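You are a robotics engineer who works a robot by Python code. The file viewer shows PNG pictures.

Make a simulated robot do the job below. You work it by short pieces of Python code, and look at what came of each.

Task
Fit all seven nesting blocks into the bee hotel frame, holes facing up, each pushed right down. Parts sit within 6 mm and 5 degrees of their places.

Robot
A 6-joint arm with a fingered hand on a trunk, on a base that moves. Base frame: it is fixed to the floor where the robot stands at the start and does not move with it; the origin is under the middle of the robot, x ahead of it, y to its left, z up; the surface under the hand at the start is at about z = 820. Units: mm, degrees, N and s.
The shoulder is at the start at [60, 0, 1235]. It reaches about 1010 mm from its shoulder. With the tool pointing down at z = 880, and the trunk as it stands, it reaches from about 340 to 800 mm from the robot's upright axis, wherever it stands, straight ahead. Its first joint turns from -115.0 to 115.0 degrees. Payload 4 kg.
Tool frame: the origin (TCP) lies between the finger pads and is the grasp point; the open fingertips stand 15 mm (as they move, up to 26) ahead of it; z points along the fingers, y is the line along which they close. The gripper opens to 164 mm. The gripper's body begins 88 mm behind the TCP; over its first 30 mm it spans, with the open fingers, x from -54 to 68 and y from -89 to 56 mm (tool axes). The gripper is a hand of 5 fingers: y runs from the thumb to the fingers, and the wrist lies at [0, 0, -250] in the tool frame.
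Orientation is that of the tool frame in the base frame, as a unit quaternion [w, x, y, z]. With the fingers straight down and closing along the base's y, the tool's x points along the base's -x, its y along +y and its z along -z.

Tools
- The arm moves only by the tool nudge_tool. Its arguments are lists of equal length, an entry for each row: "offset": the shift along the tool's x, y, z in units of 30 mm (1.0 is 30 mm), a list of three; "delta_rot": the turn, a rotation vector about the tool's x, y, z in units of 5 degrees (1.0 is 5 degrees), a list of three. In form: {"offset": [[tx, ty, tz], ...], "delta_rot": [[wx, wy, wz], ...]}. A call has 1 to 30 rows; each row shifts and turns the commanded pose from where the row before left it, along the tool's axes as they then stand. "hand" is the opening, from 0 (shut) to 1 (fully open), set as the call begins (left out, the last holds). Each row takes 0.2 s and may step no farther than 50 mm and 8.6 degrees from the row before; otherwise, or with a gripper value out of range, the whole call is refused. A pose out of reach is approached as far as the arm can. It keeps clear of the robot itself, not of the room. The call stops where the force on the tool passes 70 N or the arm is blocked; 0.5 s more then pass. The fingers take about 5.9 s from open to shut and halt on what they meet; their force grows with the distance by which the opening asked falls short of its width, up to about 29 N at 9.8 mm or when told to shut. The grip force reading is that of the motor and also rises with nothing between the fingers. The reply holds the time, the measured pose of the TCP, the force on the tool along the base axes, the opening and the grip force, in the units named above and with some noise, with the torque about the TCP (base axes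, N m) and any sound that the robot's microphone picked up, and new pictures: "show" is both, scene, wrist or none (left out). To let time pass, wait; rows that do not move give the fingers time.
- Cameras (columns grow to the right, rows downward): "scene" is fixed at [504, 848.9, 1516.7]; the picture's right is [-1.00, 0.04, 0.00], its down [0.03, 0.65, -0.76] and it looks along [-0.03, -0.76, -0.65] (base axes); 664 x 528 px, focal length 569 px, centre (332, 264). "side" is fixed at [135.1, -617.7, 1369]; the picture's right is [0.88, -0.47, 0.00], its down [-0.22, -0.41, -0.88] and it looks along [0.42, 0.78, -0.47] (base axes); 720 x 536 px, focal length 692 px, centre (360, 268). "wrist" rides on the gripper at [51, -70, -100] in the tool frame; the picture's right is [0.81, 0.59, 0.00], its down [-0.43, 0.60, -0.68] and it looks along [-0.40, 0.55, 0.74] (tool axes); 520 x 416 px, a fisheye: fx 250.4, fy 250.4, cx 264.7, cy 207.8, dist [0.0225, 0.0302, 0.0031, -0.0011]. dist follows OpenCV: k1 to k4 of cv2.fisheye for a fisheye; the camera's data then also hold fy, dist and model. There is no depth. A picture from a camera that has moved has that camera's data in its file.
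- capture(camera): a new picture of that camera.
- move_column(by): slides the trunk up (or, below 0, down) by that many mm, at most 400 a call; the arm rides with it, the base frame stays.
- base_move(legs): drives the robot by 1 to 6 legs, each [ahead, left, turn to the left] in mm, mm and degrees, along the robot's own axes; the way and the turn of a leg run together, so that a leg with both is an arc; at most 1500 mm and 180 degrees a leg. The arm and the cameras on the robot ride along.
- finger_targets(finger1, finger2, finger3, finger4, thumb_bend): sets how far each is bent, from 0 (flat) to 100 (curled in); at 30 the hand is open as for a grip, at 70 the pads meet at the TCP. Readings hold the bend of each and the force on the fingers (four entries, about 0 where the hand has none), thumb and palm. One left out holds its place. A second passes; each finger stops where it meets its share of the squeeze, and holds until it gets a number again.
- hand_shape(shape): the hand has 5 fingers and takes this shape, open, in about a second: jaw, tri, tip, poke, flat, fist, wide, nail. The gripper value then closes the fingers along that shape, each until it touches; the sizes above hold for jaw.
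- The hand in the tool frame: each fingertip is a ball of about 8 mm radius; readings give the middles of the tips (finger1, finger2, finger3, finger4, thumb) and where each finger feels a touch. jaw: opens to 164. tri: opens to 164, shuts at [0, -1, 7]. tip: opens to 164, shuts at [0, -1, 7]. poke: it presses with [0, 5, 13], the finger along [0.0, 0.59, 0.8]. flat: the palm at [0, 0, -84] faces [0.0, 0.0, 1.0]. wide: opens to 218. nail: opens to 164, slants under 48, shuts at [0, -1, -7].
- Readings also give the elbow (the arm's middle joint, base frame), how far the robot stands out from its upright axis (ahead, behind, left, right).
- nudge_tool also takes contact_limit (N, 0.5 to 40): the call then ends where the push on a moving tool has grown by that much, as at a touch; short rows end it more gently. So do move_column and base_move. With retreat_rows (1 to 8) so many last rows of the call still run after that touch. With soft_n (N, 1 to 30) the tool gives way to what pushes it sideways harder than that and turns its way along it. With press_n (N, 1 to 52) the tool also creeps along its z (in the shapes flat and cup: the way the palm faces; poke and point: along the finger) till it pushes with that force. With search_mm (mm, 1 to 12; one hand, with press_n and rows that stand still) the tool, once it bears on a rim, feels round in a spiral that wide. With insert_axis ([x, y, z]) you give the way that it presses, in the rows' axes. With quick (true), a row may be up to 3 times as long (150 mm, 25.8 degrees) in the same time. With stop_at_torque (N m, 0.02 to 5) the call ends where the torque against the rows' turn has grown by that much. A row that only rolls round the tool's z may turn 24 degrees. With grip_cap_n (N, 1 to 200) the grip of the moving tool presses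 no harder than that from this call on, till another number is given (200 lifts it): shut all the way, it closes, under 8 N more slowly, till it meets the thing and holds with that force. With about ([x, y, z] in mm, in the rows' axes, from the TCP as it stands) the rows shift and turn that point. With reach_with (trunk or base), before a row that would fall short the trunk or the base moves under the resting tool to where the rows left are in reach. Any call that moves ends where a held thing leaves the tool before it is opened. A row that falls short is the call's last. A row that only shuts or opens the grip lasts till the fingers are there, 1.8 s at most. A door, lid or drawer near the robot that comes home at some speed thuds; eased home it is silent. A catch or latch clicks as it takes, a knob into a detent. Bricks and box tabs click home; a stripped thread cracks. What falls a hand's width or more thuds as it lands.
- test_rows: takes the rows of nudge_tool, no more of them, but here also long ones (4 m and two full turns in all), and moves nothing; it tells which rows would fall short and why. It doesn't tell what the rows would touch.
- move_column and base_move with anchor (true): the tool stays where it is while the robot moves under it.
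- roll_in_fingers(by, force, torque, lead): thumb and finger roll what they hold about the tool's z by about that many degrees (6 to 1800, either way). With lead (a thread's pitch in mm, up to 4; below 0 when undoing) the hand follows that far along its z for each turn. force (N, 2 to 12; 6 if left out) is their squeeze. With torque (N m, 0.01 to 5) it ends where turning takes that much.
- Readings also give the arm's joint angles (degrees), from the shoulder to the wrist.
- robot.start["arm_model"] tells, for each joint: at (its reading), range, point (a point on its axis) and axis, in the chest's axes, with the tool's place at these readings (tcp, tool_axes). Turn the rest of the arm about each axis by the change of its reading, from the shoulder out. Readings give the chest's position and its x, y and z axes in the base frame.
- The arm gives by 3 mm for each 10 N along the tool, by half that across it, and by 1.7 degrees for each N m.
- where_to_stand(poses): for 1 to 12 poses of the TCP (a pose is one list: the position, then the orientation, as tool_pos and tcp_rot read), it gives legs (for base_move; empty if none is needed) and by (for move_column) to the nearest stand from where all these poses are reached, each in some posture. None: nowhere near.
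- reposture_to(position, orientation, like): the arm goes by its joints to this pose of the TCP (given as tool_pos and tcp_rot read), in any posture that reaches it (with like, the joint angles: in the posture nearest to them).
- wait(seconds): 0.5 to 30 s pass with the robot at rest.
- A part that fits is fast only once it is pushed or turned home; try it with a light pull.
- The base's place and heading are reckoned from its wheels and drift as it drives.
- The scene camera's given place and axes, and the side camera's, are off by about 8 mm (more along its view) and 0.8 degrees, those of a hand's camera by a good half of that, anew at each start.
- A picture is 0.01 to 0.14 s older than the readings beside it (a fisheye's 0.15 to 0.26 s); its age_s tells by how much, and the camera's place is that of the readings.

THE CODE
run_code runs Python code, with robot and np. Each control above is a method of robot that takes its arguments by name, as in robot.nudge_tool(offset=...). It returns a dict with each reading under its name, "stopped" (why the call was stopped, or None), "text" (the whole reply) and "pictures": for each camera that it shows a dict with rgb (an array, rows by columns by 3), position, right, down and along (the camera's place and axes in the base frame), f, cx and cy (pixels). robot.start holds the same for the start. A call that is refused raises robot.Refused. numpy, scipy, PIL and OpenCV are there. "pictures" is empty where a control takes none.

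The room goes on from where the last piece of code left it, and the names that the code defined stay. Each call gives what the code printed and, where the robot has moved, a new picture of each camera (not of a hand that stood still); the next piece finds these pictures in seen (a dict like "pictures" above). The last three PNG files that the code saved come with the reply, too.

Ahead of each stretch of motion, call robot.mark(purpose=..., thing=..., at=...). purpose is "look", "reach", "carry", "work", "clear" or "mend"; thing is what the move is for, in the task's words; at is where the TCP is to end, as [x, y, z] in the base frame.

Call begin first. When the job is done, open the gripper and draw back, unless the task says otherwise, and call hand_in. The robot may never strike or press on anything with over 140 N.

Request:
begin()

```text
The code runs in /workdir/runs/start0.
t: 0.0
tool_pos: [518.0, -35.2, 1125.8]
tcp_rot: [-0.001, 0.0, 1.0, 0.0]
force: [0.4, 0.7, 0.8]
moment: [0.03, 0.0, 0.01]
width: 164.1
finger_force: 0.1
shape: jaw
bend: [30.0, 30.0, 30.0, 30.0, 30.0]
finger forces: [0.0, 0.1, 0.0, 0.1, 0.0, 0.1]
fingertips: [[85.2, -28.2, 7.0], [52.8, 72.4, 6.9], [-52.5, 73.4, 6.4], [-85.0, -27.6, 7.3], [0.3, -89.3, 7.7]]
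joint angles: [4.5, 10.7, 0.0, 114.1, 0.0, 55.2, -94.5]
elbow: [163.6, -8.6, 1574.5]
trunk travel left (down, up): [-763.0, 227.0]
robot x, y, heading: [-0.3, 2.9, -0.2]
stands out: [615.0, 308.0, 308.0, 308.0]
chest position: [1.0, 1.0, 1234.7]
chest axes: [[1.0, 0.0, -0.0011], [0.0, 1.0, -0.0007], [0.0011, 0.0007, 1.0]]
at 0 s; pictures: scene, wrist, side
```

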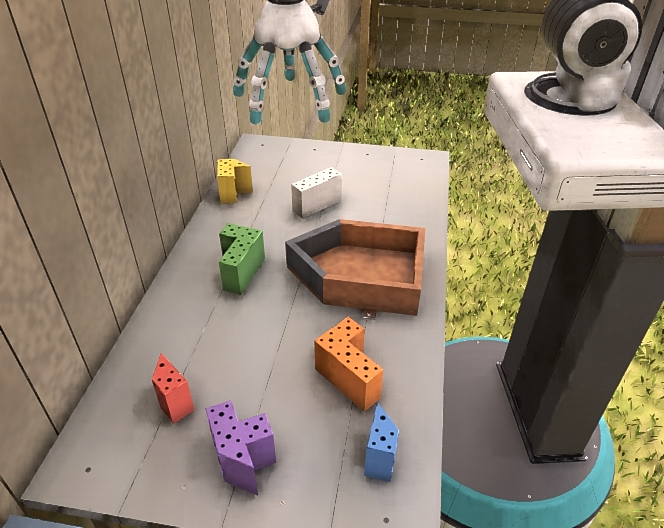

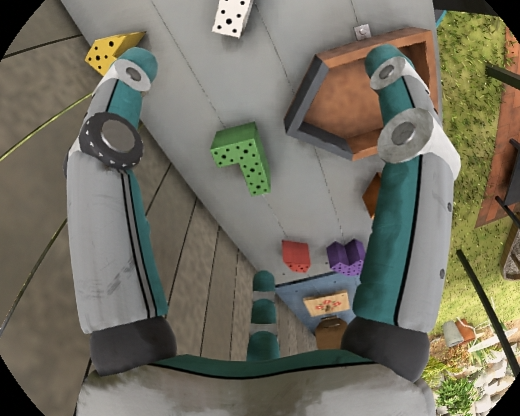

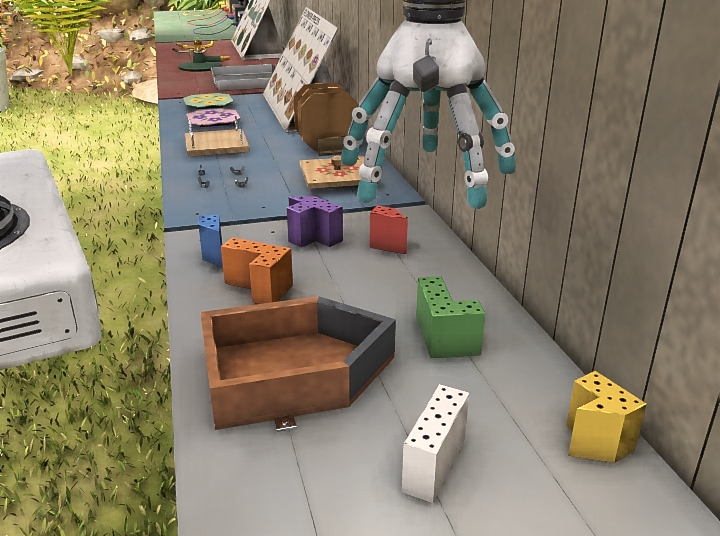

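```python
import numpy as np, cv2, pickle, os
from PIL import Image
print(robot.start.keys())
for k,v in robot.start.items():
    if k not in ('pictures','text'): print(k, v)
P0=robot.start['pictures']
for k,p in P0.items():
    print(k,{a:(b if a!='rgb' else b.shape) for a,b in p.items()})
print([m for m in dir(robot) if not m.startswith('_')])
print(os.listdir('.'))
```

```text
dict_keys(['stopped', 'text', 't', 'tool_pos', 'tcp_rot', 'force', 'moment', 'width', 'finger_force', 'shape', 'bend', 'finger forces', 'fingertips', 'joint angles', 'elbow', 'trunk travel left (down, up)', 'robot x, y, heading', 'stands out', 'chest position', 'chest axes', 'pictures', 'arm_model'])
stopped None
t 0.0
tool_pos [518.0, -35.2, 1125.8]
tcp_rot [-0.001, 0.0, 1.0, 0.0]
force [0.4, 0.7, 0.8]
moment [0.03, 0.0, 0.01]
width 164.1
finger_force 0.1
shape jaw
bend [30.0, 30.0, 30.0, 30.0, 30.0]
finger forces [0.0, 0.1, 0.0, 0.1, 0.0, 0.1]
fingertips [[85.2, -28.2, 7.0], [52.8, 72.4, 6.9], [-52.5, 73.4, 6.4], [-85.0, -27.6, 7.3], [0.3, -89.3, 7.7]]
joint angles [4.5, 10.7, 0.0, 114.1, 0.0, 55.2, -94.5]
elbow [163.6, -8.6, 1574.5]
trunk travel left (down, up) [-763.0, 227.0]
robot x, y, heading [-0.3, 2.9, -0.2]
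stands out [615.0, 308.0, 308.0, 308.0]
chest position [1.0, 1.0, 1234.7]
chest axes [[1.0, 0.0, -0.0011], [0.0, 1.0, -0.0007], [0.0011, 0.0007, 1.0]]
arm_model {'at': [4.47, 10.72, 0.0, 114.05, -0.01, 55.23, -94.47], 'range': [[-112.0, 112.0], [-18.0, 155.0], [0.0, 0.0], [2.0, 147.0], [-164.0, 164.0], [-81.0, 81.0], [-172.0, 172.0]], 'point': [[58.7, -0.8, -99.6], [58.6, -0.9, 0.4], [78.1, -2.5, 104.4], [161.9, -9.3, 339.9], [290.0, -19.2, 298.2], [515.3, -36.7, 141.7], [515.3, -36.7, 71.7]], 'axis': [[0.0011, 0.0007, -1.0], [0.0779, 0.997, 0.0008], [0.0, 0.0, 0.0], [0.0779, 0.997, 0.0008], [0.8195, -0.0636, -0.5695], [0.0778, 0.997, 0.0007], [0.0011, 0.0006, -1.0]], 'slides': [False, False, False, False, False, False, False], 'tcp': [515.5, -36.6, -108.3], 'tool_axes': [[-1.0, -0.0001, -0.0011], [-0.0001, 1.0, 0.0006], [0.0011, 0.0006, -1.0]]}
scene {'position': array([ 504. ,  848.9, 1516.7]), 'right': array([-0.999 ,  0.0438,  0.    ]), 'down': array([ 0.0284,  0.6486, -0.7606]), 'along': array([-0.0333, -0.7599, -0.6492]), 'f': 568.8, 'cx': 332.0, 'cy': 264.0, 'age_s': 0.107, 'rgb': (528, 664, 3)}
wrist {'position': array([ 466.8, -106.2, 1224.7]), 'right': array([-8.086e-01,  5.883e-01,  6.000e-04]), 'down': array([0.4339, 0.5957, 0.676 ]), 'along': array([ 0.3973,  0.5468, -0.7369]), 'f': 250.4, 'cx': 264.7, 'cy': 207.8, 'fy': 250.4, 'dist': array([ 0.0225,  0.0302,  0.0031, -0.0011]), 'model': 'fisheye', 'age_s': 0.171, 'rgb': (416, 520, 3)}
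side {'position': array([ 135.1, -617.7, 1369. ]), 'right': array([ 0.8814, -0.4724,  0.    ]), 'down': array([-0.2222, -0.4146, -0.8825]), 'along': array([ 0.4168,  0.7778, -0.4704]), 'f': 692.0, 'cx': 360.0, 'cy': 268.0, 'age_s': 0.063, 'rgb': (536, 720, 3)}
['Refused', 'start']
['now.json', '.link', '.new', '.mark', '.shown', 'printed.txt', 'pics']
at 0 s; pictures: none, as the robot has not moved
```

```python
def cap(cam,n=6):
    ims=[];p=None
    for i in range(n):
        r=robot.capture(camera=cam)
        p=r['pictures'][cam]; ims.append(p['rgb'].astype(np.float32))
    p=dict(p); p['rgb']=np.clip(np.mean(ims,0),0,255); p['reading']={k:v for k,v in r.items() if k not in('pictures','text')}
    return p
A={c:cap(c) for c in ('scene','side','wrist')}
def crop(p,x0,y0,x1,y1,s,name=None,grid=10,gamma=1.0):
    im=p['rgb'] if isinstance(p,dict) else p
    im=np.clip(im,0,255).astype(np.float32)
    im=(255*(im/255)**gamma).astype(np.uint8)
    c=cv2.resize(im[y0:y1,x0:x1],None,fx=s,fy=s,interpolation=cv2.INTER_CUBIC)
    c=np.ascontiguousarray(c)
    if grid:
        for x in range((x0+grid-1)//grid*grid,x1,grid):
            X=int((x-x0+0.5)*s); cv2.line(c,(X,0),(X,6),(255,255,0),1); cv2.putText(c,str(x),(X-10,18),0,0.35,(255,255,0),1)
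        for y in range((y0+grid-1)//grid*grid,y1,grid):
            Y=int((y-y0+0.5)*s); cv2.line(c,(0,Y),(6,Y),(255,255,0),1); cv2.putText(c,str(y),(8,Y+4),0,0.35,(255,255,0),1)
    if name: Image.fromarray(c).save(name)
    return c
crop(A['scene'],200,140,440,330,5,'a.png')
crop(A['scene'],140,300,420,510,4,'b.png')
crop(A['side'],180,180,500,440,4,'c.png')
print(A['scene']['reading'])
```

```text
{'stopped': None, 'taken': ''}
at 0 s; pictures: a.png, b.png, c.png
```

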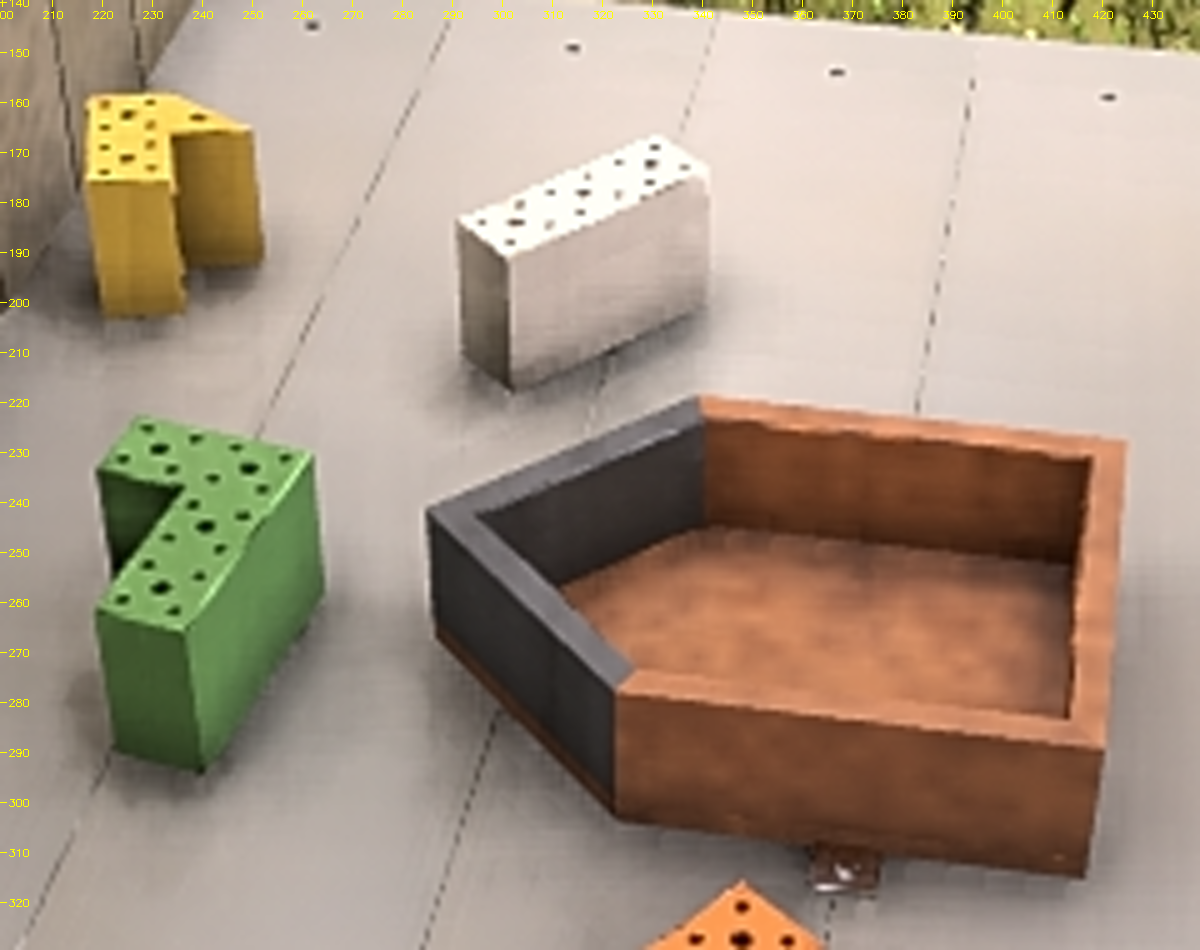

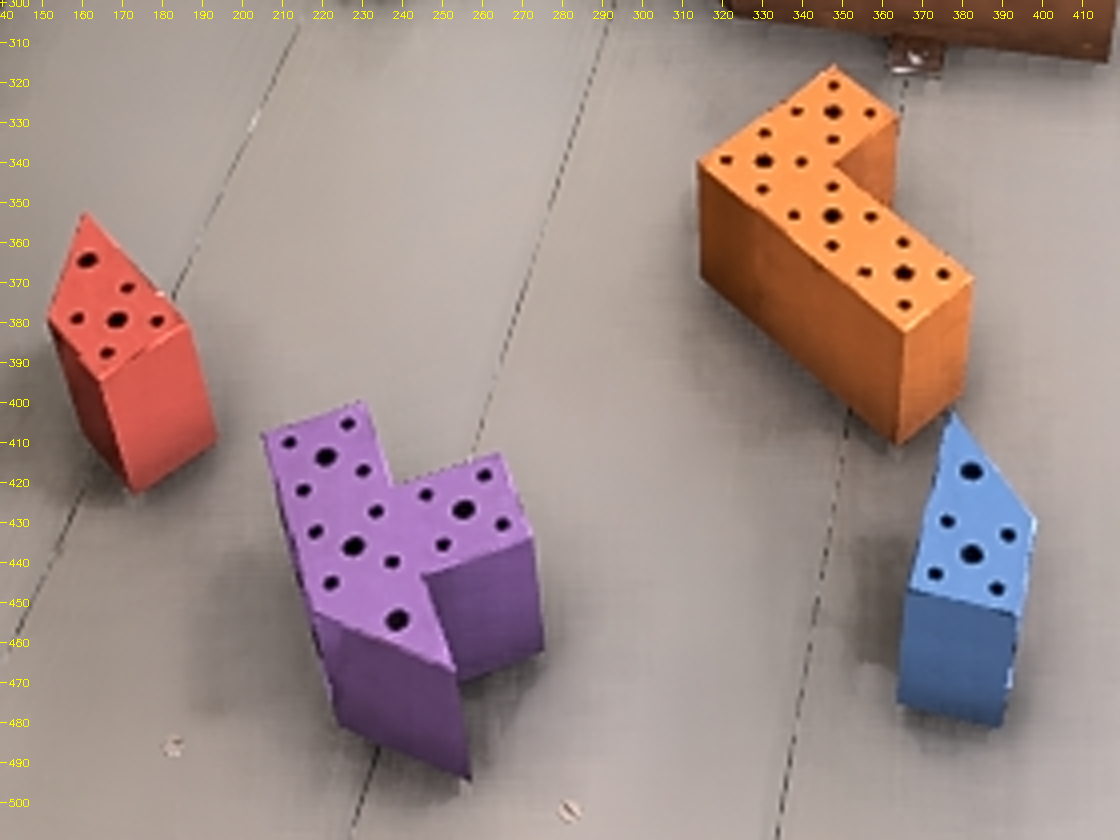

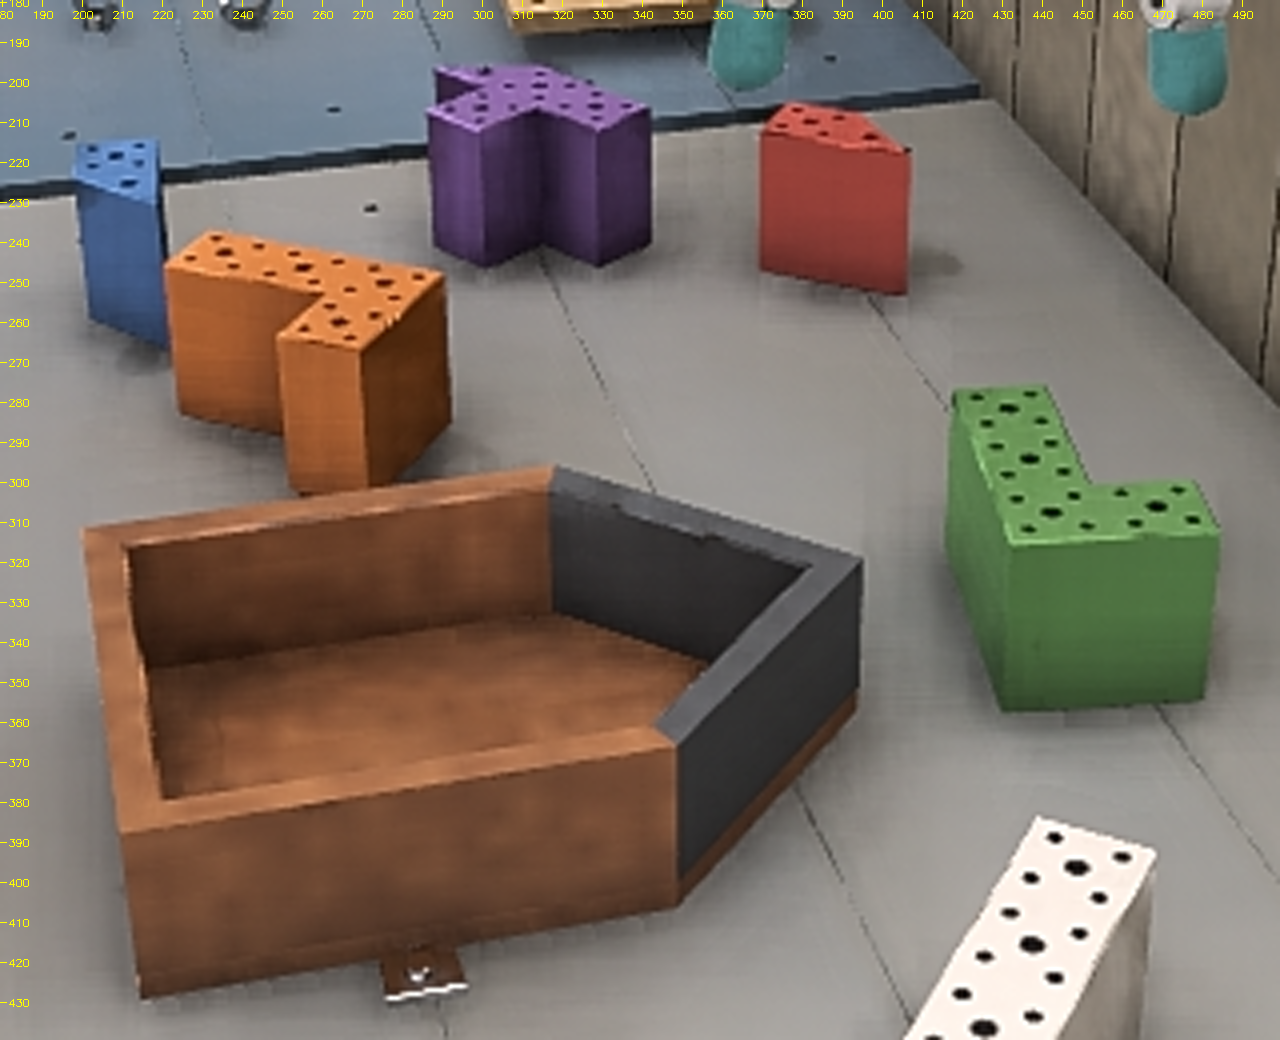

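```python
crop(A['side'],380,350,680,520,4,'a.png')
crop(A['wrist'],60,0,460,300,3,'b.png',grid=20)
def camR(p): return np.array([p['right'],p['down'],p['along']])
def proj(p,X):
    X=np.asarray(X,float); c=(X-p['position'])@camR(p).T
    if p.get('model')=='fisheye':
        r=np.hypot(c[...,0],c[...,1]); th=np.arctan2(r,c[...,2]); k=p['dist']
        td=th*(1+k[0]*th**2+k[1]*th**4+k[2]*th**6+k[3]*th**8); s=td/np.maximum(r,1e-9)
        return np.stack([p['cx']+p['f']*s*c[...,0],p['cy']+p['fy']*s*c[...,1]],-1)
    return np.stack([p['cx']+p['f']*c[...,0]/c[...,2],p['cy']+p['f']*c[...,1]/c[...,2]],-1)
def ray(p,uv):
    uv=np.asarray(uv,float); x=(uv[...,0]-p['cx'])/p['f']; y=(uv[...,1]-p['cy'])/p['f']
    if p.get('model')=='fisheye':
        td=np.hypot(x,y); th=td.copy(); k=p['dist']
        for i in range(20):
            th=th-(th*(1+k[0]*th**2+k[1]*th**4+k[2]*th**6+k[3]*th**8)-td)/(1+3*k[0]*th**2+5*k[1]*th**4+7*k[2]*th**6+9*k[3]*th**8)
        s=np.sin(th)/np.maximum(td,1e-9); c=np.stack([x*s,y*s,np.cos(th)],-1)
    else:
        c=np.stack([x,y,np.ones_like(x)],-1); c/=np.linalg.norm(c,axis=-1,keepdims=True)
    return c@camR(p)
def back(p,uv,z):
    d=ray(p,uv); t=(z-p['position'][2])/d[...,2]
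    return p['position']+d*t[...,None]
def ortho(p,z,x0,x1,y0,y1,s,name=None,grid=50):
    # picture up = +x, left = +y
    xs=x1-(np.arange(int((x1-x0)*s))+.5)/s; ys=y1-(np.arange(int((y1-y0)*s))+.5)/s
    X,Y=np.meshgrid(xs,ys,indexing='ij'); uv=proj(p,np.stack([X,Y,np.full_like(X,z)],-1)).astype(np.float32)
    im=cv2.remap(np.clip(p['rgb'],0,255).astype(np.uint8),uv[...,0],uv[...,1],cv2.INTER_CUBIC)
    if grid:
        for x in range(int(np.ceil(x0/grid))*grid,int(x1),grid):
            r=int((x1-x)*s); cv2.line(im,(0,r),(8,r),(255,255,0),1); cv2.putText(im,str(x),(10,r+4),0,0.4,(255,255,0),1)
        for y in range(int(np.ceil(y0/grid))*grid,int(y1),grid):
            c=int((y1-y)*s); cv2.line(im,(c,0),(c,8),(255,255,0),1); cv2.putText(im,str(y),(c-12,20),0,0.4,(255,255,0),1)
    if name: Image.fromarray(im).save(name)
    return im
Image.fromarray(np.vstack([ortho(A[c],880,280,800,-350,550,1.2) for c in ('scene','side','wrist')])).save('c.png')
```

```text
at 0 s; pictures: a.png, b.png, c.png
```

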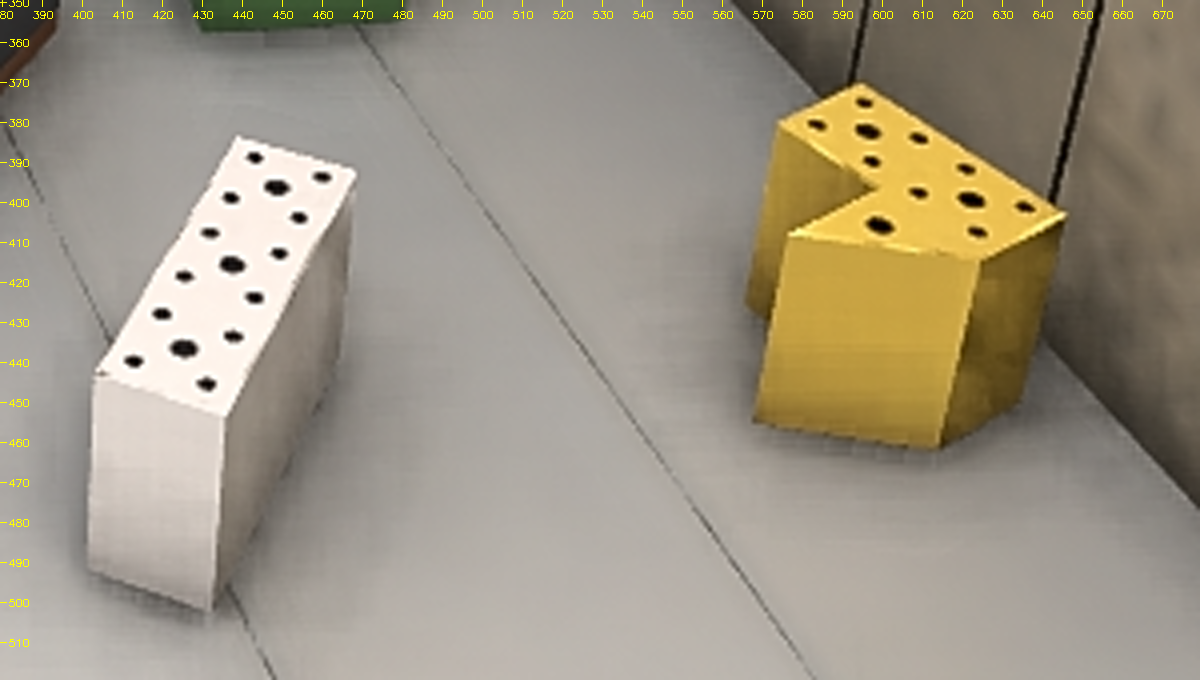

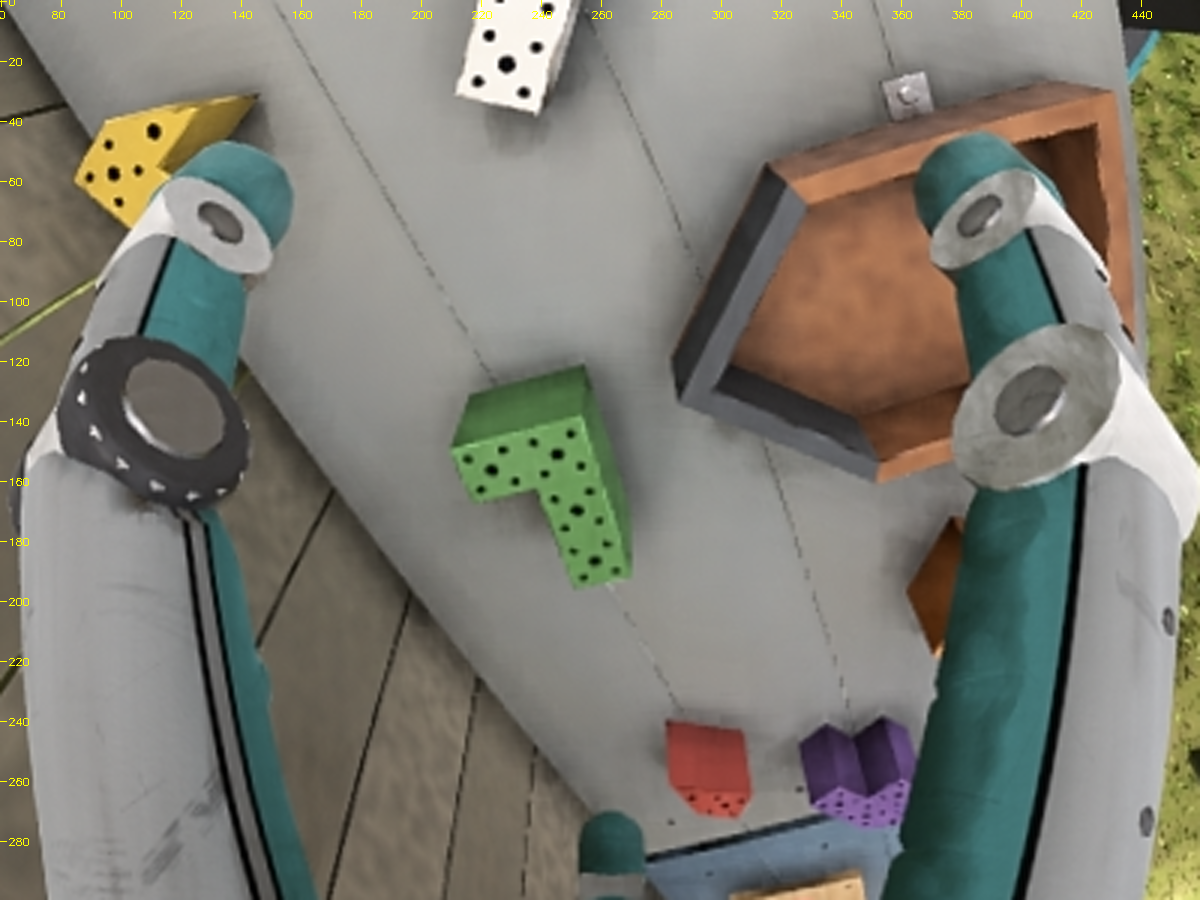

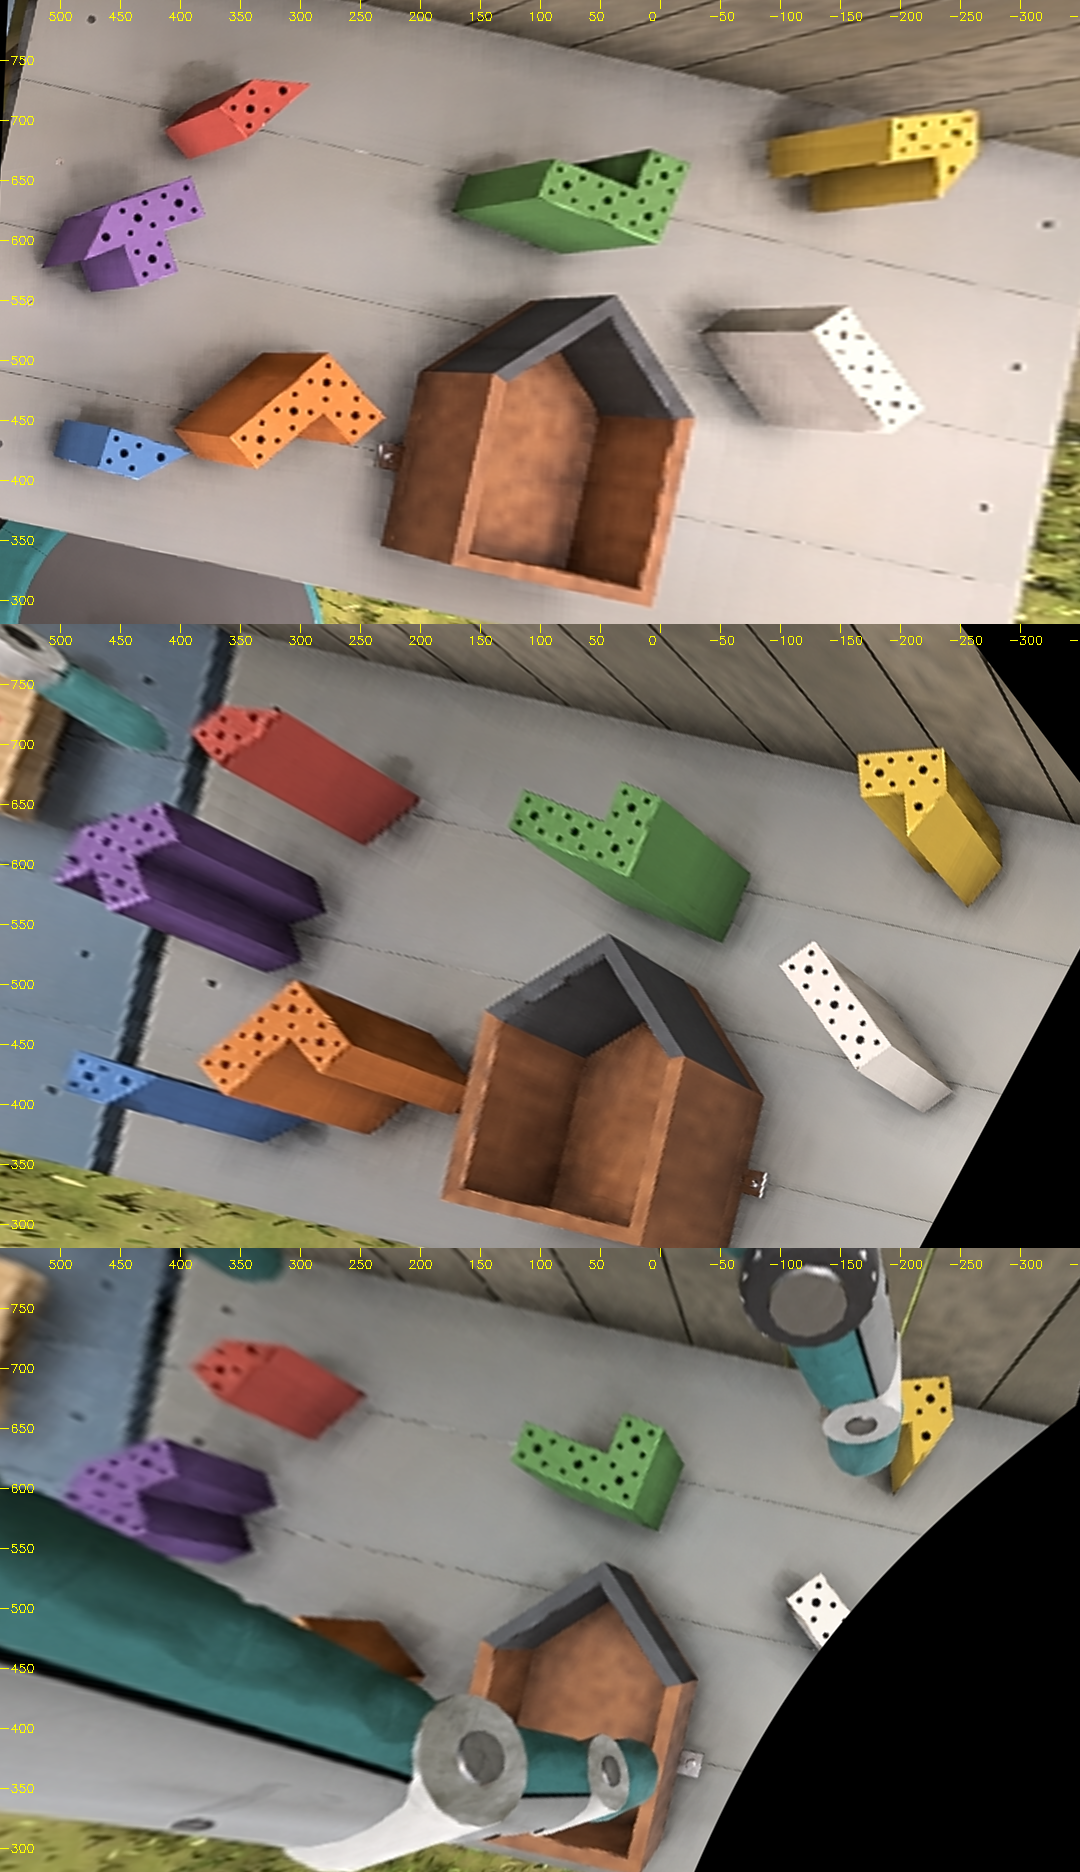

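```python
from scipy.optimize import least_squares
from scipy.spatial.transform import Rotation as Rot
from scipy import ndimage as ndi
# shapes in cell units, seen from above (right-handed); tris: (cx,cy,sx,sy), right angle at (cx+sx/2, cy+sy/2)
SH={
'green':dict(sq=[(0,0),(-1,0),(-2,0),(0,1)],tr=[],poly=[(.5,-.5),(.5,1.5),(-.5,1.5),(-.5,.5),(-2.5,.5),(-2.5,-.5)]),
'orange':dict(sq=[(0,0),(-1,0),(-2,0),(0,-1)],tr=[],poly=[(.5,.5),(-2.5,.5),(-2.5,-.5),(-.5,-.5),(-.5,-1.5),(.5,-1.5)]),
'purple':dict(sq=[(0,0),(1,0),(0,-1)],tr=[(-1,0,1,-1)],poly=[(1.5,.5),(-.5,.5),(-1.5,-.5),(-.5,-.5),(-.5,-1.5),(.5,-1.5),(.5,-.5),(1.5,-.5)]),
'red':dict(sq=[(0,0)],tr=[(1,0,-1,-1)],poly=[(-.5,-.5),(1.5,-.5),(.5,.5),(-.5,.5)]),
'blue':dict(sq=[(0,0)],tr=[(1,0,-1,1)],poly=[(-.5,-.5),(.5,-.5),(1.5,.5),(-.5,.5)]),
'yellow':dict(sq=[(0,0),(-1,0)],tr=[(0,-1,-1,1)],poly=[(.5,.5),(-1.5,.5),(-1.5,-.5),(-.5,-.5),(-.5,-1.5),(.5,-.5)]),
'white':dict(sq=[(0,0),(1,0),(-1,0)],tr=[],poly=[(1.5,.5),(-1.5,.5),(-1.5,-.5),(1.5,-.5)])}
NAMES=list(SH)
house={(x,y,0,0) for x in range(4) for y in range(4)}|{(1,4,0,0),(2,4,0,0),(0,4,1,-1),(3,4,-1,-1),(1,5,1,-1),(2,5,-1,-1)}
def rot90(x,y,k):
    for i in range(k%4): x,y=-y,x
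    return x,y
PL={}
for n,s in SH.items():
    L=[];seen_=set()
    for k in range(4):
        for ox in range(4):
            for oy in range(6):
                c=frozenset([(rot90(x,y,k)[0]+ox,rot90(x,y,k)[1]+oy,0,0) for x,y in s['sq']]+[(rot90(x,y,k)[0]+ox,rot90(x,y,k)[1]+oy)+rot90(a,b,k) for x,y,a,b in s['tr']])
                if c<=house and c not in seen_: seen_.add(c);L.append((k,ox,oy,c))
    PL[n]=L
SOL=[]
def rec(i,used,cur):
    if i==7: SOL.append(dict(cur));return
    for p in PL[NAMES[i]]:
        if not(p[3]&used): rec(i+1,used|p[3],cur+[(NAMES[i],p)])
rec(0,frozenset(),[])
for s in SOL:
    g=[[' ']*4 for _ in range(6)]
    for n,p in s.items():
        for x,y,a,b in p[3]: g[y][x]=n[0].upper() if a==0 else n[0]
    print('\n'.join(''.join(r) for r in g[::-1]),{n:p[:3] for n,p in s.items()},'\n')
# first correspondences (large holes): scene, side, wrist
def sa(x,y): return (200+x/5-.5,140+y/5-.5)
def sb(x,y): return (140+x/4-.5,300+y/4-.5)
def dc(x,y): return (180+x/4-.5,180+y/4-.5)
def da(x,y): return (380+x/4-.5,350+y/4-.5)
def wb(x,y): return (60+x/3-.5,y/3-.5)
C0={('green',0,0):(sa(249,468),dc(1051,512),wb(557,454)),('green',-2,0):(sa(161,588),dc(1008,408),wb(595,561)),('green',0,1):(sa(159,449),dc(1157,506),wb(491,470)),
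('white',1,0):(sa(516,222),da(276,187),wb(506,64)),('white',-1,0):(sa(651,164),da(184,348),None),
('yellow',0,0):(sa(128,114),da(971,200),wb(114,174)),('yellow',-1,0):(sa(127,158),da(868,131),None),
('orange',0,0):(sb(764,161),dc(385,283),None),('orange',-2,0):(sb(904,273),dc(224,252),None),('orange',0,-1):(sb(833,112),dc(339,322),None),
('purple',1,0):(sb(326,457),dc(595,106),None),('purple',0,-1):(sb(464,510),dc(481,108),None),('purple',0,0):(sb(353,546),dc(539,85),None),
('red',0,0):(sb(117,320),dc(811,121),None),('blue',0,0):(sb(972,554),dc(116,156),None),('blue',.8,.2):(sb(971,471),dc(128,183),None),('red',.8,-.2):(sb(87,260),dc(870,137),None)}
def tri(ps,uvs):
    M=np.zeros((3,3));b=np.zeros(3)
    for p,uv in zip(ps,uvs):
        if uv is None: continue
        d=ray(p,np.array(uv)[None])[0];Q=np.eye(3)-np.outer(d,d);M+=Q;b+=Q@p['position']
    return np.linalg.solve(M,b)
cams=[A['scene'],A['side'],A['wrist']]
T0={}
for k,v in C0.items():
    X=tri(cams,v);T0[k]=X;print(k,X.round(1),[None if u is None else (proj(p,X)-u).round(1) for p,u in zip(cams,v)])
```

```text
rb 
yRBp
YYPP
GGGP
GOOO
WWWO {'green': (2, 0, 2), 'orange': (0, 3, 1), 'purple': (3, 3, 3), 'red': (1, 1, 4), 'blue': (1, 2, 4), 'yellow': (2, 0, 3), 'white': (0, 1, 0)} 

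('green', 0, 0) [608.9  28.6 889.2] [array([4.8, 2.2]), array([ 1.7, -1.9]), array([-3.8,  1.6])]
('green', -2, 0) [634.9  95.2 889.3] [array([4.8, 2.3]), array([ 1.1, -1.8]), array([-3.5,  1.4])]
('green', 0, 1) [642.8  15.6 888.6] [array([4.6, 2.4]), array([ 1.6, -1.8]), array([-3.6,  1.7])]
('white', 1, 0) [ 510.1 -131.4  889.6] [array([5.1, 1.7]), array([ 3.2, -2.5]), array([-4.9,  2.4])]
('white', -1, 0) [ 456.6 -174.6  889.3] [array([3.5, 1.6]), array([ 7.2, -3.2]), None]
('yellow', 0, 0) [ 677.  -224.3  886.9] [array([4.3, 2.7]), array([ 3.9, -2. ]), array([-3.1,  2.8])]
('yellow', -1, 0) [ 677.  -188.1  888.4] [array([2.8, 2.2]), array([ 5.3, -3.7]), None]
('orange', 0, 0) [477.3 288.1 889.8] [array([2.9, 0.9]), array([ 2.8, -0.8]), None]
('orange', -2, 0) [430.8 342.2 890.2] [array([3. , 0.6]), array([ 2.6, -0.5]), None]
('orange', 0, -1) [449.9 265.  890. ] [array([3.2, 0.8]), array([ 3.2, -0.8]), None]
('purple', 1, 0) [625.3 409.4 889.5] [array([2.6, 1.1]), array([ 1.8, -0.8]), None]
('purple', 0, -1) [579.6 430.9 889.3] [array([2.6, 0.9]), array([ 1.8, -0.7]), None]
('purple', 0, 0) [613.4 442.7 889.5] [array([2.7, 1. ]), array([ 1.8, -0.8]), None]
('red', 0, 0) [702.4 351.  889.2] [array([2.6, 1.3]), array([ 1.9, -1.1]), None]
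('blue', 0, 0) [420.3 453.4 889.8] [array([2.6, 0.5]), array([ 1.9, -0.2]), None]
('blue', 0.8, 0.2) [416.8 423.5 890.1] [array([2.9, 0.5]), array([ 2.2, -0.3]), None]
('red', 0.8, -0.2) [717.1 324.4 889.1] [array([2.8, 1.5]), array([ 2.1, -1.3]), None]
at 0 s; pictures: none, as the robot has not moved
```

```python
lib=r'''
import numpy as np, cv2, copy
from PIL import Image
from scipy.optimize import least_squares
from scipy.spatial.transform import Rotation as Rot
from scipy import ndimage as ndi
def R2(a):
    a=np.radians(a);return np.array([[np.cos(a),-np.sin(a)],[np.sin(a),np.cos(a)]])
def offs(poly,d):
    P=np.array(poly,float);n=len(P);d=np.broadcast_to(d,n);out=[]
    for i in range(n):
        e0=P[i]-P[i-1];e1=P[(i+1)%n]-P[i]
        n0=np.array([e0[1],-e0[0]])/np.hypot(*e0);n1=np.array([e1[1],-e1[0]])/np.hypot(*e1)
        out.append(P[i]+np.linalg.solve(np.array([n0,n1]),[d[i-1],d[i]]))
    return np.array(out)
def camfix(p,d):
    q=dict(p);R=camR(p);u,_,v=np.linalg.svd(R);R=u@v
    Rn=Rot.from_rotvec(np.radians(d[3:6])).as_matrix()@R
    q['position']=p['position']+d[:3]@R;q['right'],q['down'],q['along']=Rn
    return q
def holes_local(n,M):
    c=M['c'][0];d=M['hd'][0];t=M['ht'][0];H=[]
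    for x,y in SH[n]['sq']:
        H.append((x*c,y*c,4))
        for a in(-1,1):
            for b in(-1,1): H.append((x*c+a*d,y*c+b*d,2.6))
    for x,y,a,b in SH[n]['tr']: H.append((x*c+a*t,y*c+b*t,4))
    return np.array(H)
_pc={}
def poly_local(n,M):
    if n not in _pc:
        P=np.array(SH[n]['poly'],float);_pc[n]=(P,offs(P,1.0)-P)
    P,D=_pc[n];return P*M['c'][0]-D*M['g'][0]
def W(L,pose,z):
    L=np.asarray(L,float);xy=L[:,:2]@R2(pose[2]).T+pose[:2]
    return np.c_[xy,np.full(len(L),z)]
HOUSE=np.array([(-2,-2),(2,-2),(2,2),(0,4),(-2,2)],float)
HD=offs(HOUSE,1.0)-HOUSE
def frame_polys(M):
    I=HOUSE*M['c'][0]+HD*M['fc'][0];return I,I+HD*M['fw'][0]
def inpoly(P,Q):
    x=Q[:,0];y=Q[:,1];ins=np.zeros(len(Q),bool)
    for i in range(len(P)):
        a=P[i-1];b=P[i]
        ins^=((a[1]>y)!=(b[1]>y))&(x<(b[0]-a[0])*(y-a[1])/(b[1]-a[1]+1e-12)+a[0])
    return ins
def samp(im,uv):
    uv=np.asarray(uv);return np.stack([ndi.map_coordinates(im[...,k],[uv[...,1],uv[...,0]],order=1,mode='nearest') for k in range(3)],-1)
def find_hole(p,X,r,it=4,ax=None):
    # darkness centroid, in the top plane
    ax=np.eye(3)[:2] if ax is None else ax
    g=np.arange(-8,8.01,.5);a,b=np.meshgrid(g,g);rr=np.hypot(a,b);X=np.array(X,float)
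    for i in range(it):
        uv=proj(p,X+a[...,None]*ax[0]+b[...,None]*ax[1]);v=samp(p['rgb'],uv).sum(-1)
        ring=v[(rr>r+2)&(rr<r+3.2)];bg=np.median(ring);m=rr<r+2.4;lo=v[m].min()
        w=np.clip(bg-v-0.25*(bg-lo),0,None)*m
        if w.sum()<=0: return None
        X=X+(w*a).sum()/w.sum()*ax[0]+(w*b).sum()/w.sum()*ax[1]
    uv=proj(p,X);h,w_=p['rgb'].shape[:2]
    if not(4<uv[0]<w_-5 and 4<uv[1]<h-5): return None
    if lo>0.8*bg or np.std(ring)>0.16*bg: return None
    return uv,np.linalg.norm(X),bg
def find_edge(p,X,Xb,rng=3.0,minc=14):
    u=proj(p,X);t=proj(p,Xb)-u;t/=np.linalg.norm(t,axis=1,keepdims=True);n=np.c_[-t[:,1],t[:,0]]
    s=np.arange(-rng-1.5,rng+1.51,.25)
    v=np.mean([samp(p['rgb'],u[:,None]+k*t[:,None]+s[None,:,None]*n[:,None]) for k in(-1,0,1)],0)
    v=ndi.gaussian_filter1d(v,2.0,axis=1,order=1,mode='nearest')*4
    lum=v@np.array([.3,.59,.11]);g=np.sqrt(3*lum**2+0.3*((v-lum[...,None])**2).sum(-1))
    i=6+np.argmax(g[:,6:-6],1);k=np.arange(len(u));a,b,c=g[k,i-1],g[k,i],g[k,i+1]
    ok=(b>=a)&(b>=c)&(b>minc);d=s[i]+.25*.5*(a-c)/np.minimum(a-2*b+c,-1e-9)
    h,w=p['rgb'].shape[:2];ok&=(u[:,0]>5)&(u[:,0]<w-6)&(u[:,1]>5)&(u[:,1]<h-6)
    return u+d[:,None]*n,n,ok
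'''
exec(lib)
M=dict(c=[35.8],hd=[9.5],ht=[7.0],g=[0.7],fc=[1.0],fw=[10.],z0=[820.],H=[70.],fh=[60.],ff=[6.],scene=np.zeros(6),side=np.zeros(6),wrist=np.zeros(6))
for n in NAMES:
    ks=[k for k in T0 if k[0]==n];L=np.array([k[1:] for k in ks])*35.8;X=np.array([T0[k][:2] for k in ks])
    best=min((least_squares(lambda q:(W(L,q,0)[:,:2]-X).ravel(),[X[0,0],X[0,1],a]) for a in(0,90,180,-90)),key=lambda r:r.cost)
    M[n]=best.x;M[n][2]=(M[n][2]+180)%360-180
M['frame']=np.array([388,75,-103.])
M={k:np.array(v,float) for k,v in M.items()}
# frame corners, outer top: order (-2,-2),(2,-2),(2,2),(0,4),(-2,2)
FO={'scene':[sa(1104,749),sa(1127,441),sa(699,394),sa(426,509),sa(615,692)],'side':[dc(82,529),dc(120,834),dc(678,745),dc(864,557),dc(555,465)],'wrist':[None,wb(1113,92),wb(787,184),wb(680,403),wb(878,482)]}
FB={'scene':[sa(1085,878),None,None,sa(435,643),sa(615,820)],'side':[None,dc(141,999),dc(678,906),dc(857,706),None],'wrist':[None,wb(1052,81),wb(767,161),None,None]}
def pack(M,keys): return np.concatenate([M[k] for k in keys])
def unpack(M,keys,x):
    N=dict(M);i=0
    for k in keys: N[k]=x[i:i+len(M[k])];i+=len(M[k])
    return N
def priors(N):
    return [N['scene']/[6,6,10,.6,.6,.6],N['side']/[6,6,10,.6,.6,.6],N['wrist']/[3,3,5,.4,.4,.4],(N['z0']-820)/4]
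keys=['c','z0','H','fh','fw','scene','side','wrist','frame']+NAMES
def res(x):
    N=unpack(M,keys,x);r=priors(N)
    for j,cn in enumerate(('scene','side','wrist')):
        p=camfix(A[cn],N[cn])
        for k,v in C0.items():
            if v[j] is not None: r.append((proj(p,W([np.array(k[1:])*N['c']],N[k[0]],N['z0'][0]+N['H'][0]))[0]-v[j])/.4)
        O=frame_polys(N)[1]
        for F,z in((FO,N['z0'][0]+N['fh'][0]),(FB,N['z0'][0])):
            U=proj(p,W(O,N['frame'],z))
            for u,v in zip(U,F[cn]):
                if v is not None: r.append((u-v)/.6)
    return np.concatenate(r)
s=least_squares(res,pack(M,keys));M=unpack(M,keys,s.x)
print(s.cost,len(s.fun))
for k in M: print(k,M[k].round(2))
```

```text
14.170047950613721 141
c [35.77]
hd [9.5]
ht [7.]
g [0.7]
fc [1.]
fw [12.4]
z0 [821.1]
H [68.71]
fh [60.4]
ff [6.]
scene [ 3.08  2.14 -1.34  0.09 -0.59 -0.15]
side [ 1.15 -0.97  0.52 -0.03  0.21  0.24]
wrist [-0.62 -0.43  0.74  0.1   0.24 -0.01]
green [ 603.85   28.55 -111.48]
orange [470.57 291.4  -49.78]
purple [606.78 445.33 -70.94]
red [695.08 352.26 -47.05]
blue [ 414.11  457.18 -110.66]
yellow [ 669.51 -222.98  -85.72]
white [ 476.5  -151.68   36.75]
frame [ 382.16   80.49 -102.69]
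at 0 s; pictures: none, as the robot has not moved
```

```python
lib2=r'''
def solids(M,zoff={},skip=()):
    S=[];z0=M['z0'][0]
    for n in NAMES:
        if n in skip: continue
        z=z0+(M['ff'][0] if n in zoff else 0)+zoff.get(n,0)
        S.append((W(offs(poly_local(n,M),-.3),M[n],0)[:,:2],z,z+M['H'][0]-.3))
    I,O=[W(P,M['frame'],0)[:,:2] for P in frame_polys(M)]
    I=offs(I,.3);O=offs(O,-.3)
    for i in range(5): S.append((np.array([O[i-1],O[i],I[i],I[i-1]]),z0,z0+M['fh'][0]-.3))
    return S
def visible(S,cpos,X):
    vis=np.ones(len(X),bool);d=cpos-X;d/=np.linalg.norm(d,axis=1,keepdims=True)
    t=np.arange(1,260,1.5);Q=(X[:,None]+t[None,:,None]*d[:,None]).reshape(-1,3)
    for P,a,b in S:
        m=(Q[:,2]>a)&(Q[:,2]<b);h=np.zeros(len(Q),bool);h[m]=inpoly(P,Q[m]);vis&=~h.reshape(len(X),-1).any(1)
    return vis
def edges(n,M,placed=False):
    z0=M['z0'][0];E=[]
    def loop(P): return np.stack([P,np.roll(P,-1,0)],1)
    if n=='frame':
        I,O=frame_polys(M);It=W(I,M[n],z0+M['fh'][0]);Ot=W(O,M[n],z0+M['fh'][0]);Ob=W(O,M[n],z0);Ib=W(I,M[n],z0+M['ff'][0])
        return np.concatenate([loop(It),loop(Ot),loop(Ob),loop(Ib),np.stack([Ot,Ob],1)])
    if placed: z0=z0+M['ff'][0]
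    P=poly_local(n,M);T=W(P,M[n],z0+M['H'][0]);B=W(P,M[n],z0)
    return np.concatenate([loop(T),loop(B),np.stack([T,B],1)])
def edge_obs(p,n,M,S,mask=None,rng=2.5,placed=False,step=3.):
    E=edges(n,M,placed);ei=[];tt=[]
    for i,(a,b) in enumerate(E):
        L=np.linalg.norm(proj(p,a)-proj(p,b))
        if L<9: continue
        k=max(1,min(25,int((L-6)/step)));t=np.linspace(3.5/L,1-3.5/L,k);ei+=[i]*k;tt+=list(t)
    if not ei: return None
    ei=np.array(ei);tt=np.array(tt);D=E[ei,1]-E[ei,0];X=E[ei,0]+tt[:,None]*D
    u,nn,ok=find_edge(p,X,X+.01*D,rng);ok&=visible(S,p['position'],X)
    if mask is not None:
        ok&=~mask[np.clip(u[:,1].round().astype(int),0,mask.shape[0]-1),np.clip(u[:,0].round().astype(int),0,mask.shape[1]-1)]
    return ei[ok],tt[ok],u[ok],nn[ok]
def hole_obs(p,n,M,mask=None,placed=False):
    L=holes_local(n,M);X=W(L,M[n],M['z0'][0]+M['H'][0]+(M['ff'][0] if placed else 0));ii=[];U=[]
    for i in range(len(L)):
        u=proj(p,X[i]).round().astype(int)
        if not(0<=u[0]<p['rgb'].shape[1] and 0<=u[1]<p['rgb'].shape[0]): continue
        if mask is not None and mask[u[1],u[0]]: continue
        h=find_hole(p,X[i],L[i,2])
        if h is not None and np.linalg.norm(back(p,h[0][None],X[i,2])[0]-X[i])<4: ii.append(i);U.append(h[0])
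    return np.array(ii,int),np.array(U).reshape(-1,2)
def overlay(p,M,names,box,s,name=None,S=None,placed=(),pts=None):
    x0,y0,x1,y1=box;im=crop(p,x0,y0,x1,y1,s,grid=20)
    for n in names:
        for a,b in edges(n,M,n in placed):
            X=a+np.linspace(0,1,int(np.linalg.norm(b-a)/2))[:,None]*(b-a)
            if S is not None: X=X[visible(S,p['position'],X)]
            for u in (proj(p,X)-[x0,y0]+.5)*s: cv2.circle(im,(int(u[0]),int(u[1])),1,(0,255,255),-1)
    if pts is not None:
        for u in (np.array(pts)-[x0,y0]+.5)*s: cv2.circle(im,(int(u[0]),int(u[1])),2,(255,0,255),-1)
    if name: Image.fromarray(im).save(name)
    return im
def q2R(q): return Rot.from_quat([q[1],q[2],q[3],q[0]]).as_matrix()
'''
exec(lib2)
mask0=np.zeros((416,520),np.uint8)
cv2.fillPoly(mask0,[np.array([(135,44),(160,60),(145,110),(150,160),(175,330),(80,340),(60,160),(85,110),(112,62)]),np.array([(380,40),(362,60),(376,110),(372,150),(380,180),(350,330),(450,340),(465,160),(430,95),(402,48)]),np.array([(250,268),(278,268),(282,350),(440,350),(440,416),(70,416),(70,350),(245,350)])],1)
mask0=cv2.dilate(mask0,np.ones((5,5)))>0
keys=['c','hd','ht','g','fc','z0','H','fh','fw','ff','scene','side','wrist','frame']+NAMES
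for it in range(3):
    S=solids(M);OB=[]
    for cn in('scene','side','wrist'):
        p=camfix(A[cn],M[cn]);mk=mask0 if cn=='wrist' else None
        for n in NAMES+['frame']:
            OB.append((cn,n,edge_obs(p,n,M,S,mk,rng=2.5 if it==0 else 1.5),None if n=='frame' else hole_obs(p,n,M,mk)))
    def res(x,det=False):
        N=unpack(M,keys,x);r=priors(N);ps={cn:camfix(A[cn],N[cn]) for cn in A}
        for cn,n,e,h in OB:
            p=ps[cn];a=b=np.zeros(1)
            if e is not None and len(e[0]):
                E=edges(n,N);X=E[e[0],0]+e[1][:,None]*(E[e[0],1]-E[e[0],0]);a=((proj(p,X)-e[2])*e[3]).sum(1);r.append(a/.5)
            if h is not None and len(h[0]):
                b=(proj(p,W(holes_local(n,N)[h[0]],N[n],N['z0'][0]+N['H'][0]))-h[1]).ravel();r.append(b/.2)
            if det: print(cn,n,len(a),a.std().round(2),len(b)//2,np.sqrt((b**2).mean()).round(2))
        return np.concatenate(r)
    s=least_squares(res,pack(M,keys),loss='soft_l1',x_scale='jac');M=unpack(M,keys,s.x)
res(s.x,True)
sd=unpack(M,keys,np.sqrt(np.diag(np.linalg.inv(s.jac.T@s.jac))))
for k in M: print(k,M[k].round(2),sd[k].round(2))
OB0=OB
R0=q2R(robot.start['tcp_rot']);tips=np.array(robot.start['fingertips'])@R0.T+robot.start['tool_pos']
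overlay(camfix(A['scene'],M['scene']),M,NAMES+['frame'],(200,40,440,330),4,'a.png',S,pts=proj(camfix(A['scene'],M['scene']),tips))
overlay(camfix(A['side'],M['side']),M,NAMES+['frame'],(180,120,540,440),3,'b.png',S,pts=proj(camfix(A['side'],M['side']),tips));
```

```text
scene green 72 0.45 20 0.07
scene orange 98 0.35 20 0.1
scene purple 105 0.57 16 0.04
scene red 61 0.45 6 0.03
scene blue 65 0.59 6 0.05
scene yellow 48 0.41 11 0.1
scene white 61 0.45 15 0.14
scene frame 270 0.35 0 0.0
side green 79 0.42 20 0.1
side orange 96 0.44 20 0.12
side purple 74 0.38 16 0.11
side red 44 0.39 6 0.11
side blue 38 0.49 6 0.16
side yellow 122 0.48 11 0.1
side white 115 0.4 15 0.08
side frame 339 0.39 0 0.0
wrist green 66 0.45 20 0.1
wrist orange 12 0.1 0 0.0
wrist purple 30 0.37 13 0.16
wrist red 25 0.46 6 0.16
wrist blue 1 0.0 0 0.0
wrist yellow 43 0.4 6 0.12
wrist white 33 0.35 5 0.04
wrist frame 191 0.35 0 0.0
c [35.68] [0.26]
hd [9.72] [0.07]
ht [5.92] [0.1]
g [0.52] [0.03]
fc [0.91] [0.11]
fw [13.] [0.13]
z0 [821.72] [3.19]
H [68.1] [0.5]
fh [60.02] [0.45]
ff [8.45] [0.19]
scene [ 1.7   2.68 -2.83  0.07 -0.7  -0.08] [4.43 3.57 7.38 0.02 0.17 0.15]
side [ 0.08 -1.01  1.41 -0.06  0.22  0.25] [3.6  2.5  6.38 0.02 0.2  0.11]
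wrist [-0.69 -0.9   0.61  0.18  0.08 -0.03] [2.6  2.64 3.5  0.04 0.16 0.17]
green [ 603.07   29.6  -111.58] [2.92 3.24 0.24]
orange [469.96 292.46 -49.76] [3.03 3.84 0.24]
purple [606.29 446.4  -70.71] [3.47 4.65 0.24]
red [694.34 353.86 -49.94] [3.53 4.29 0.33]
blue [ 413.51  458.69 -107.65] [3.38 4.64 0.31]
yellow [ 668.75 -221.91  -85.39] [3.2  3.62 0.25]
white [ 475.83 -150.7    36.65] [2.8  3.26 0.24]
frame [ 381.35   81.06 -102.74] [2.86 3.18 0.23]
at 0 s; pictures: a.png, b.png
```

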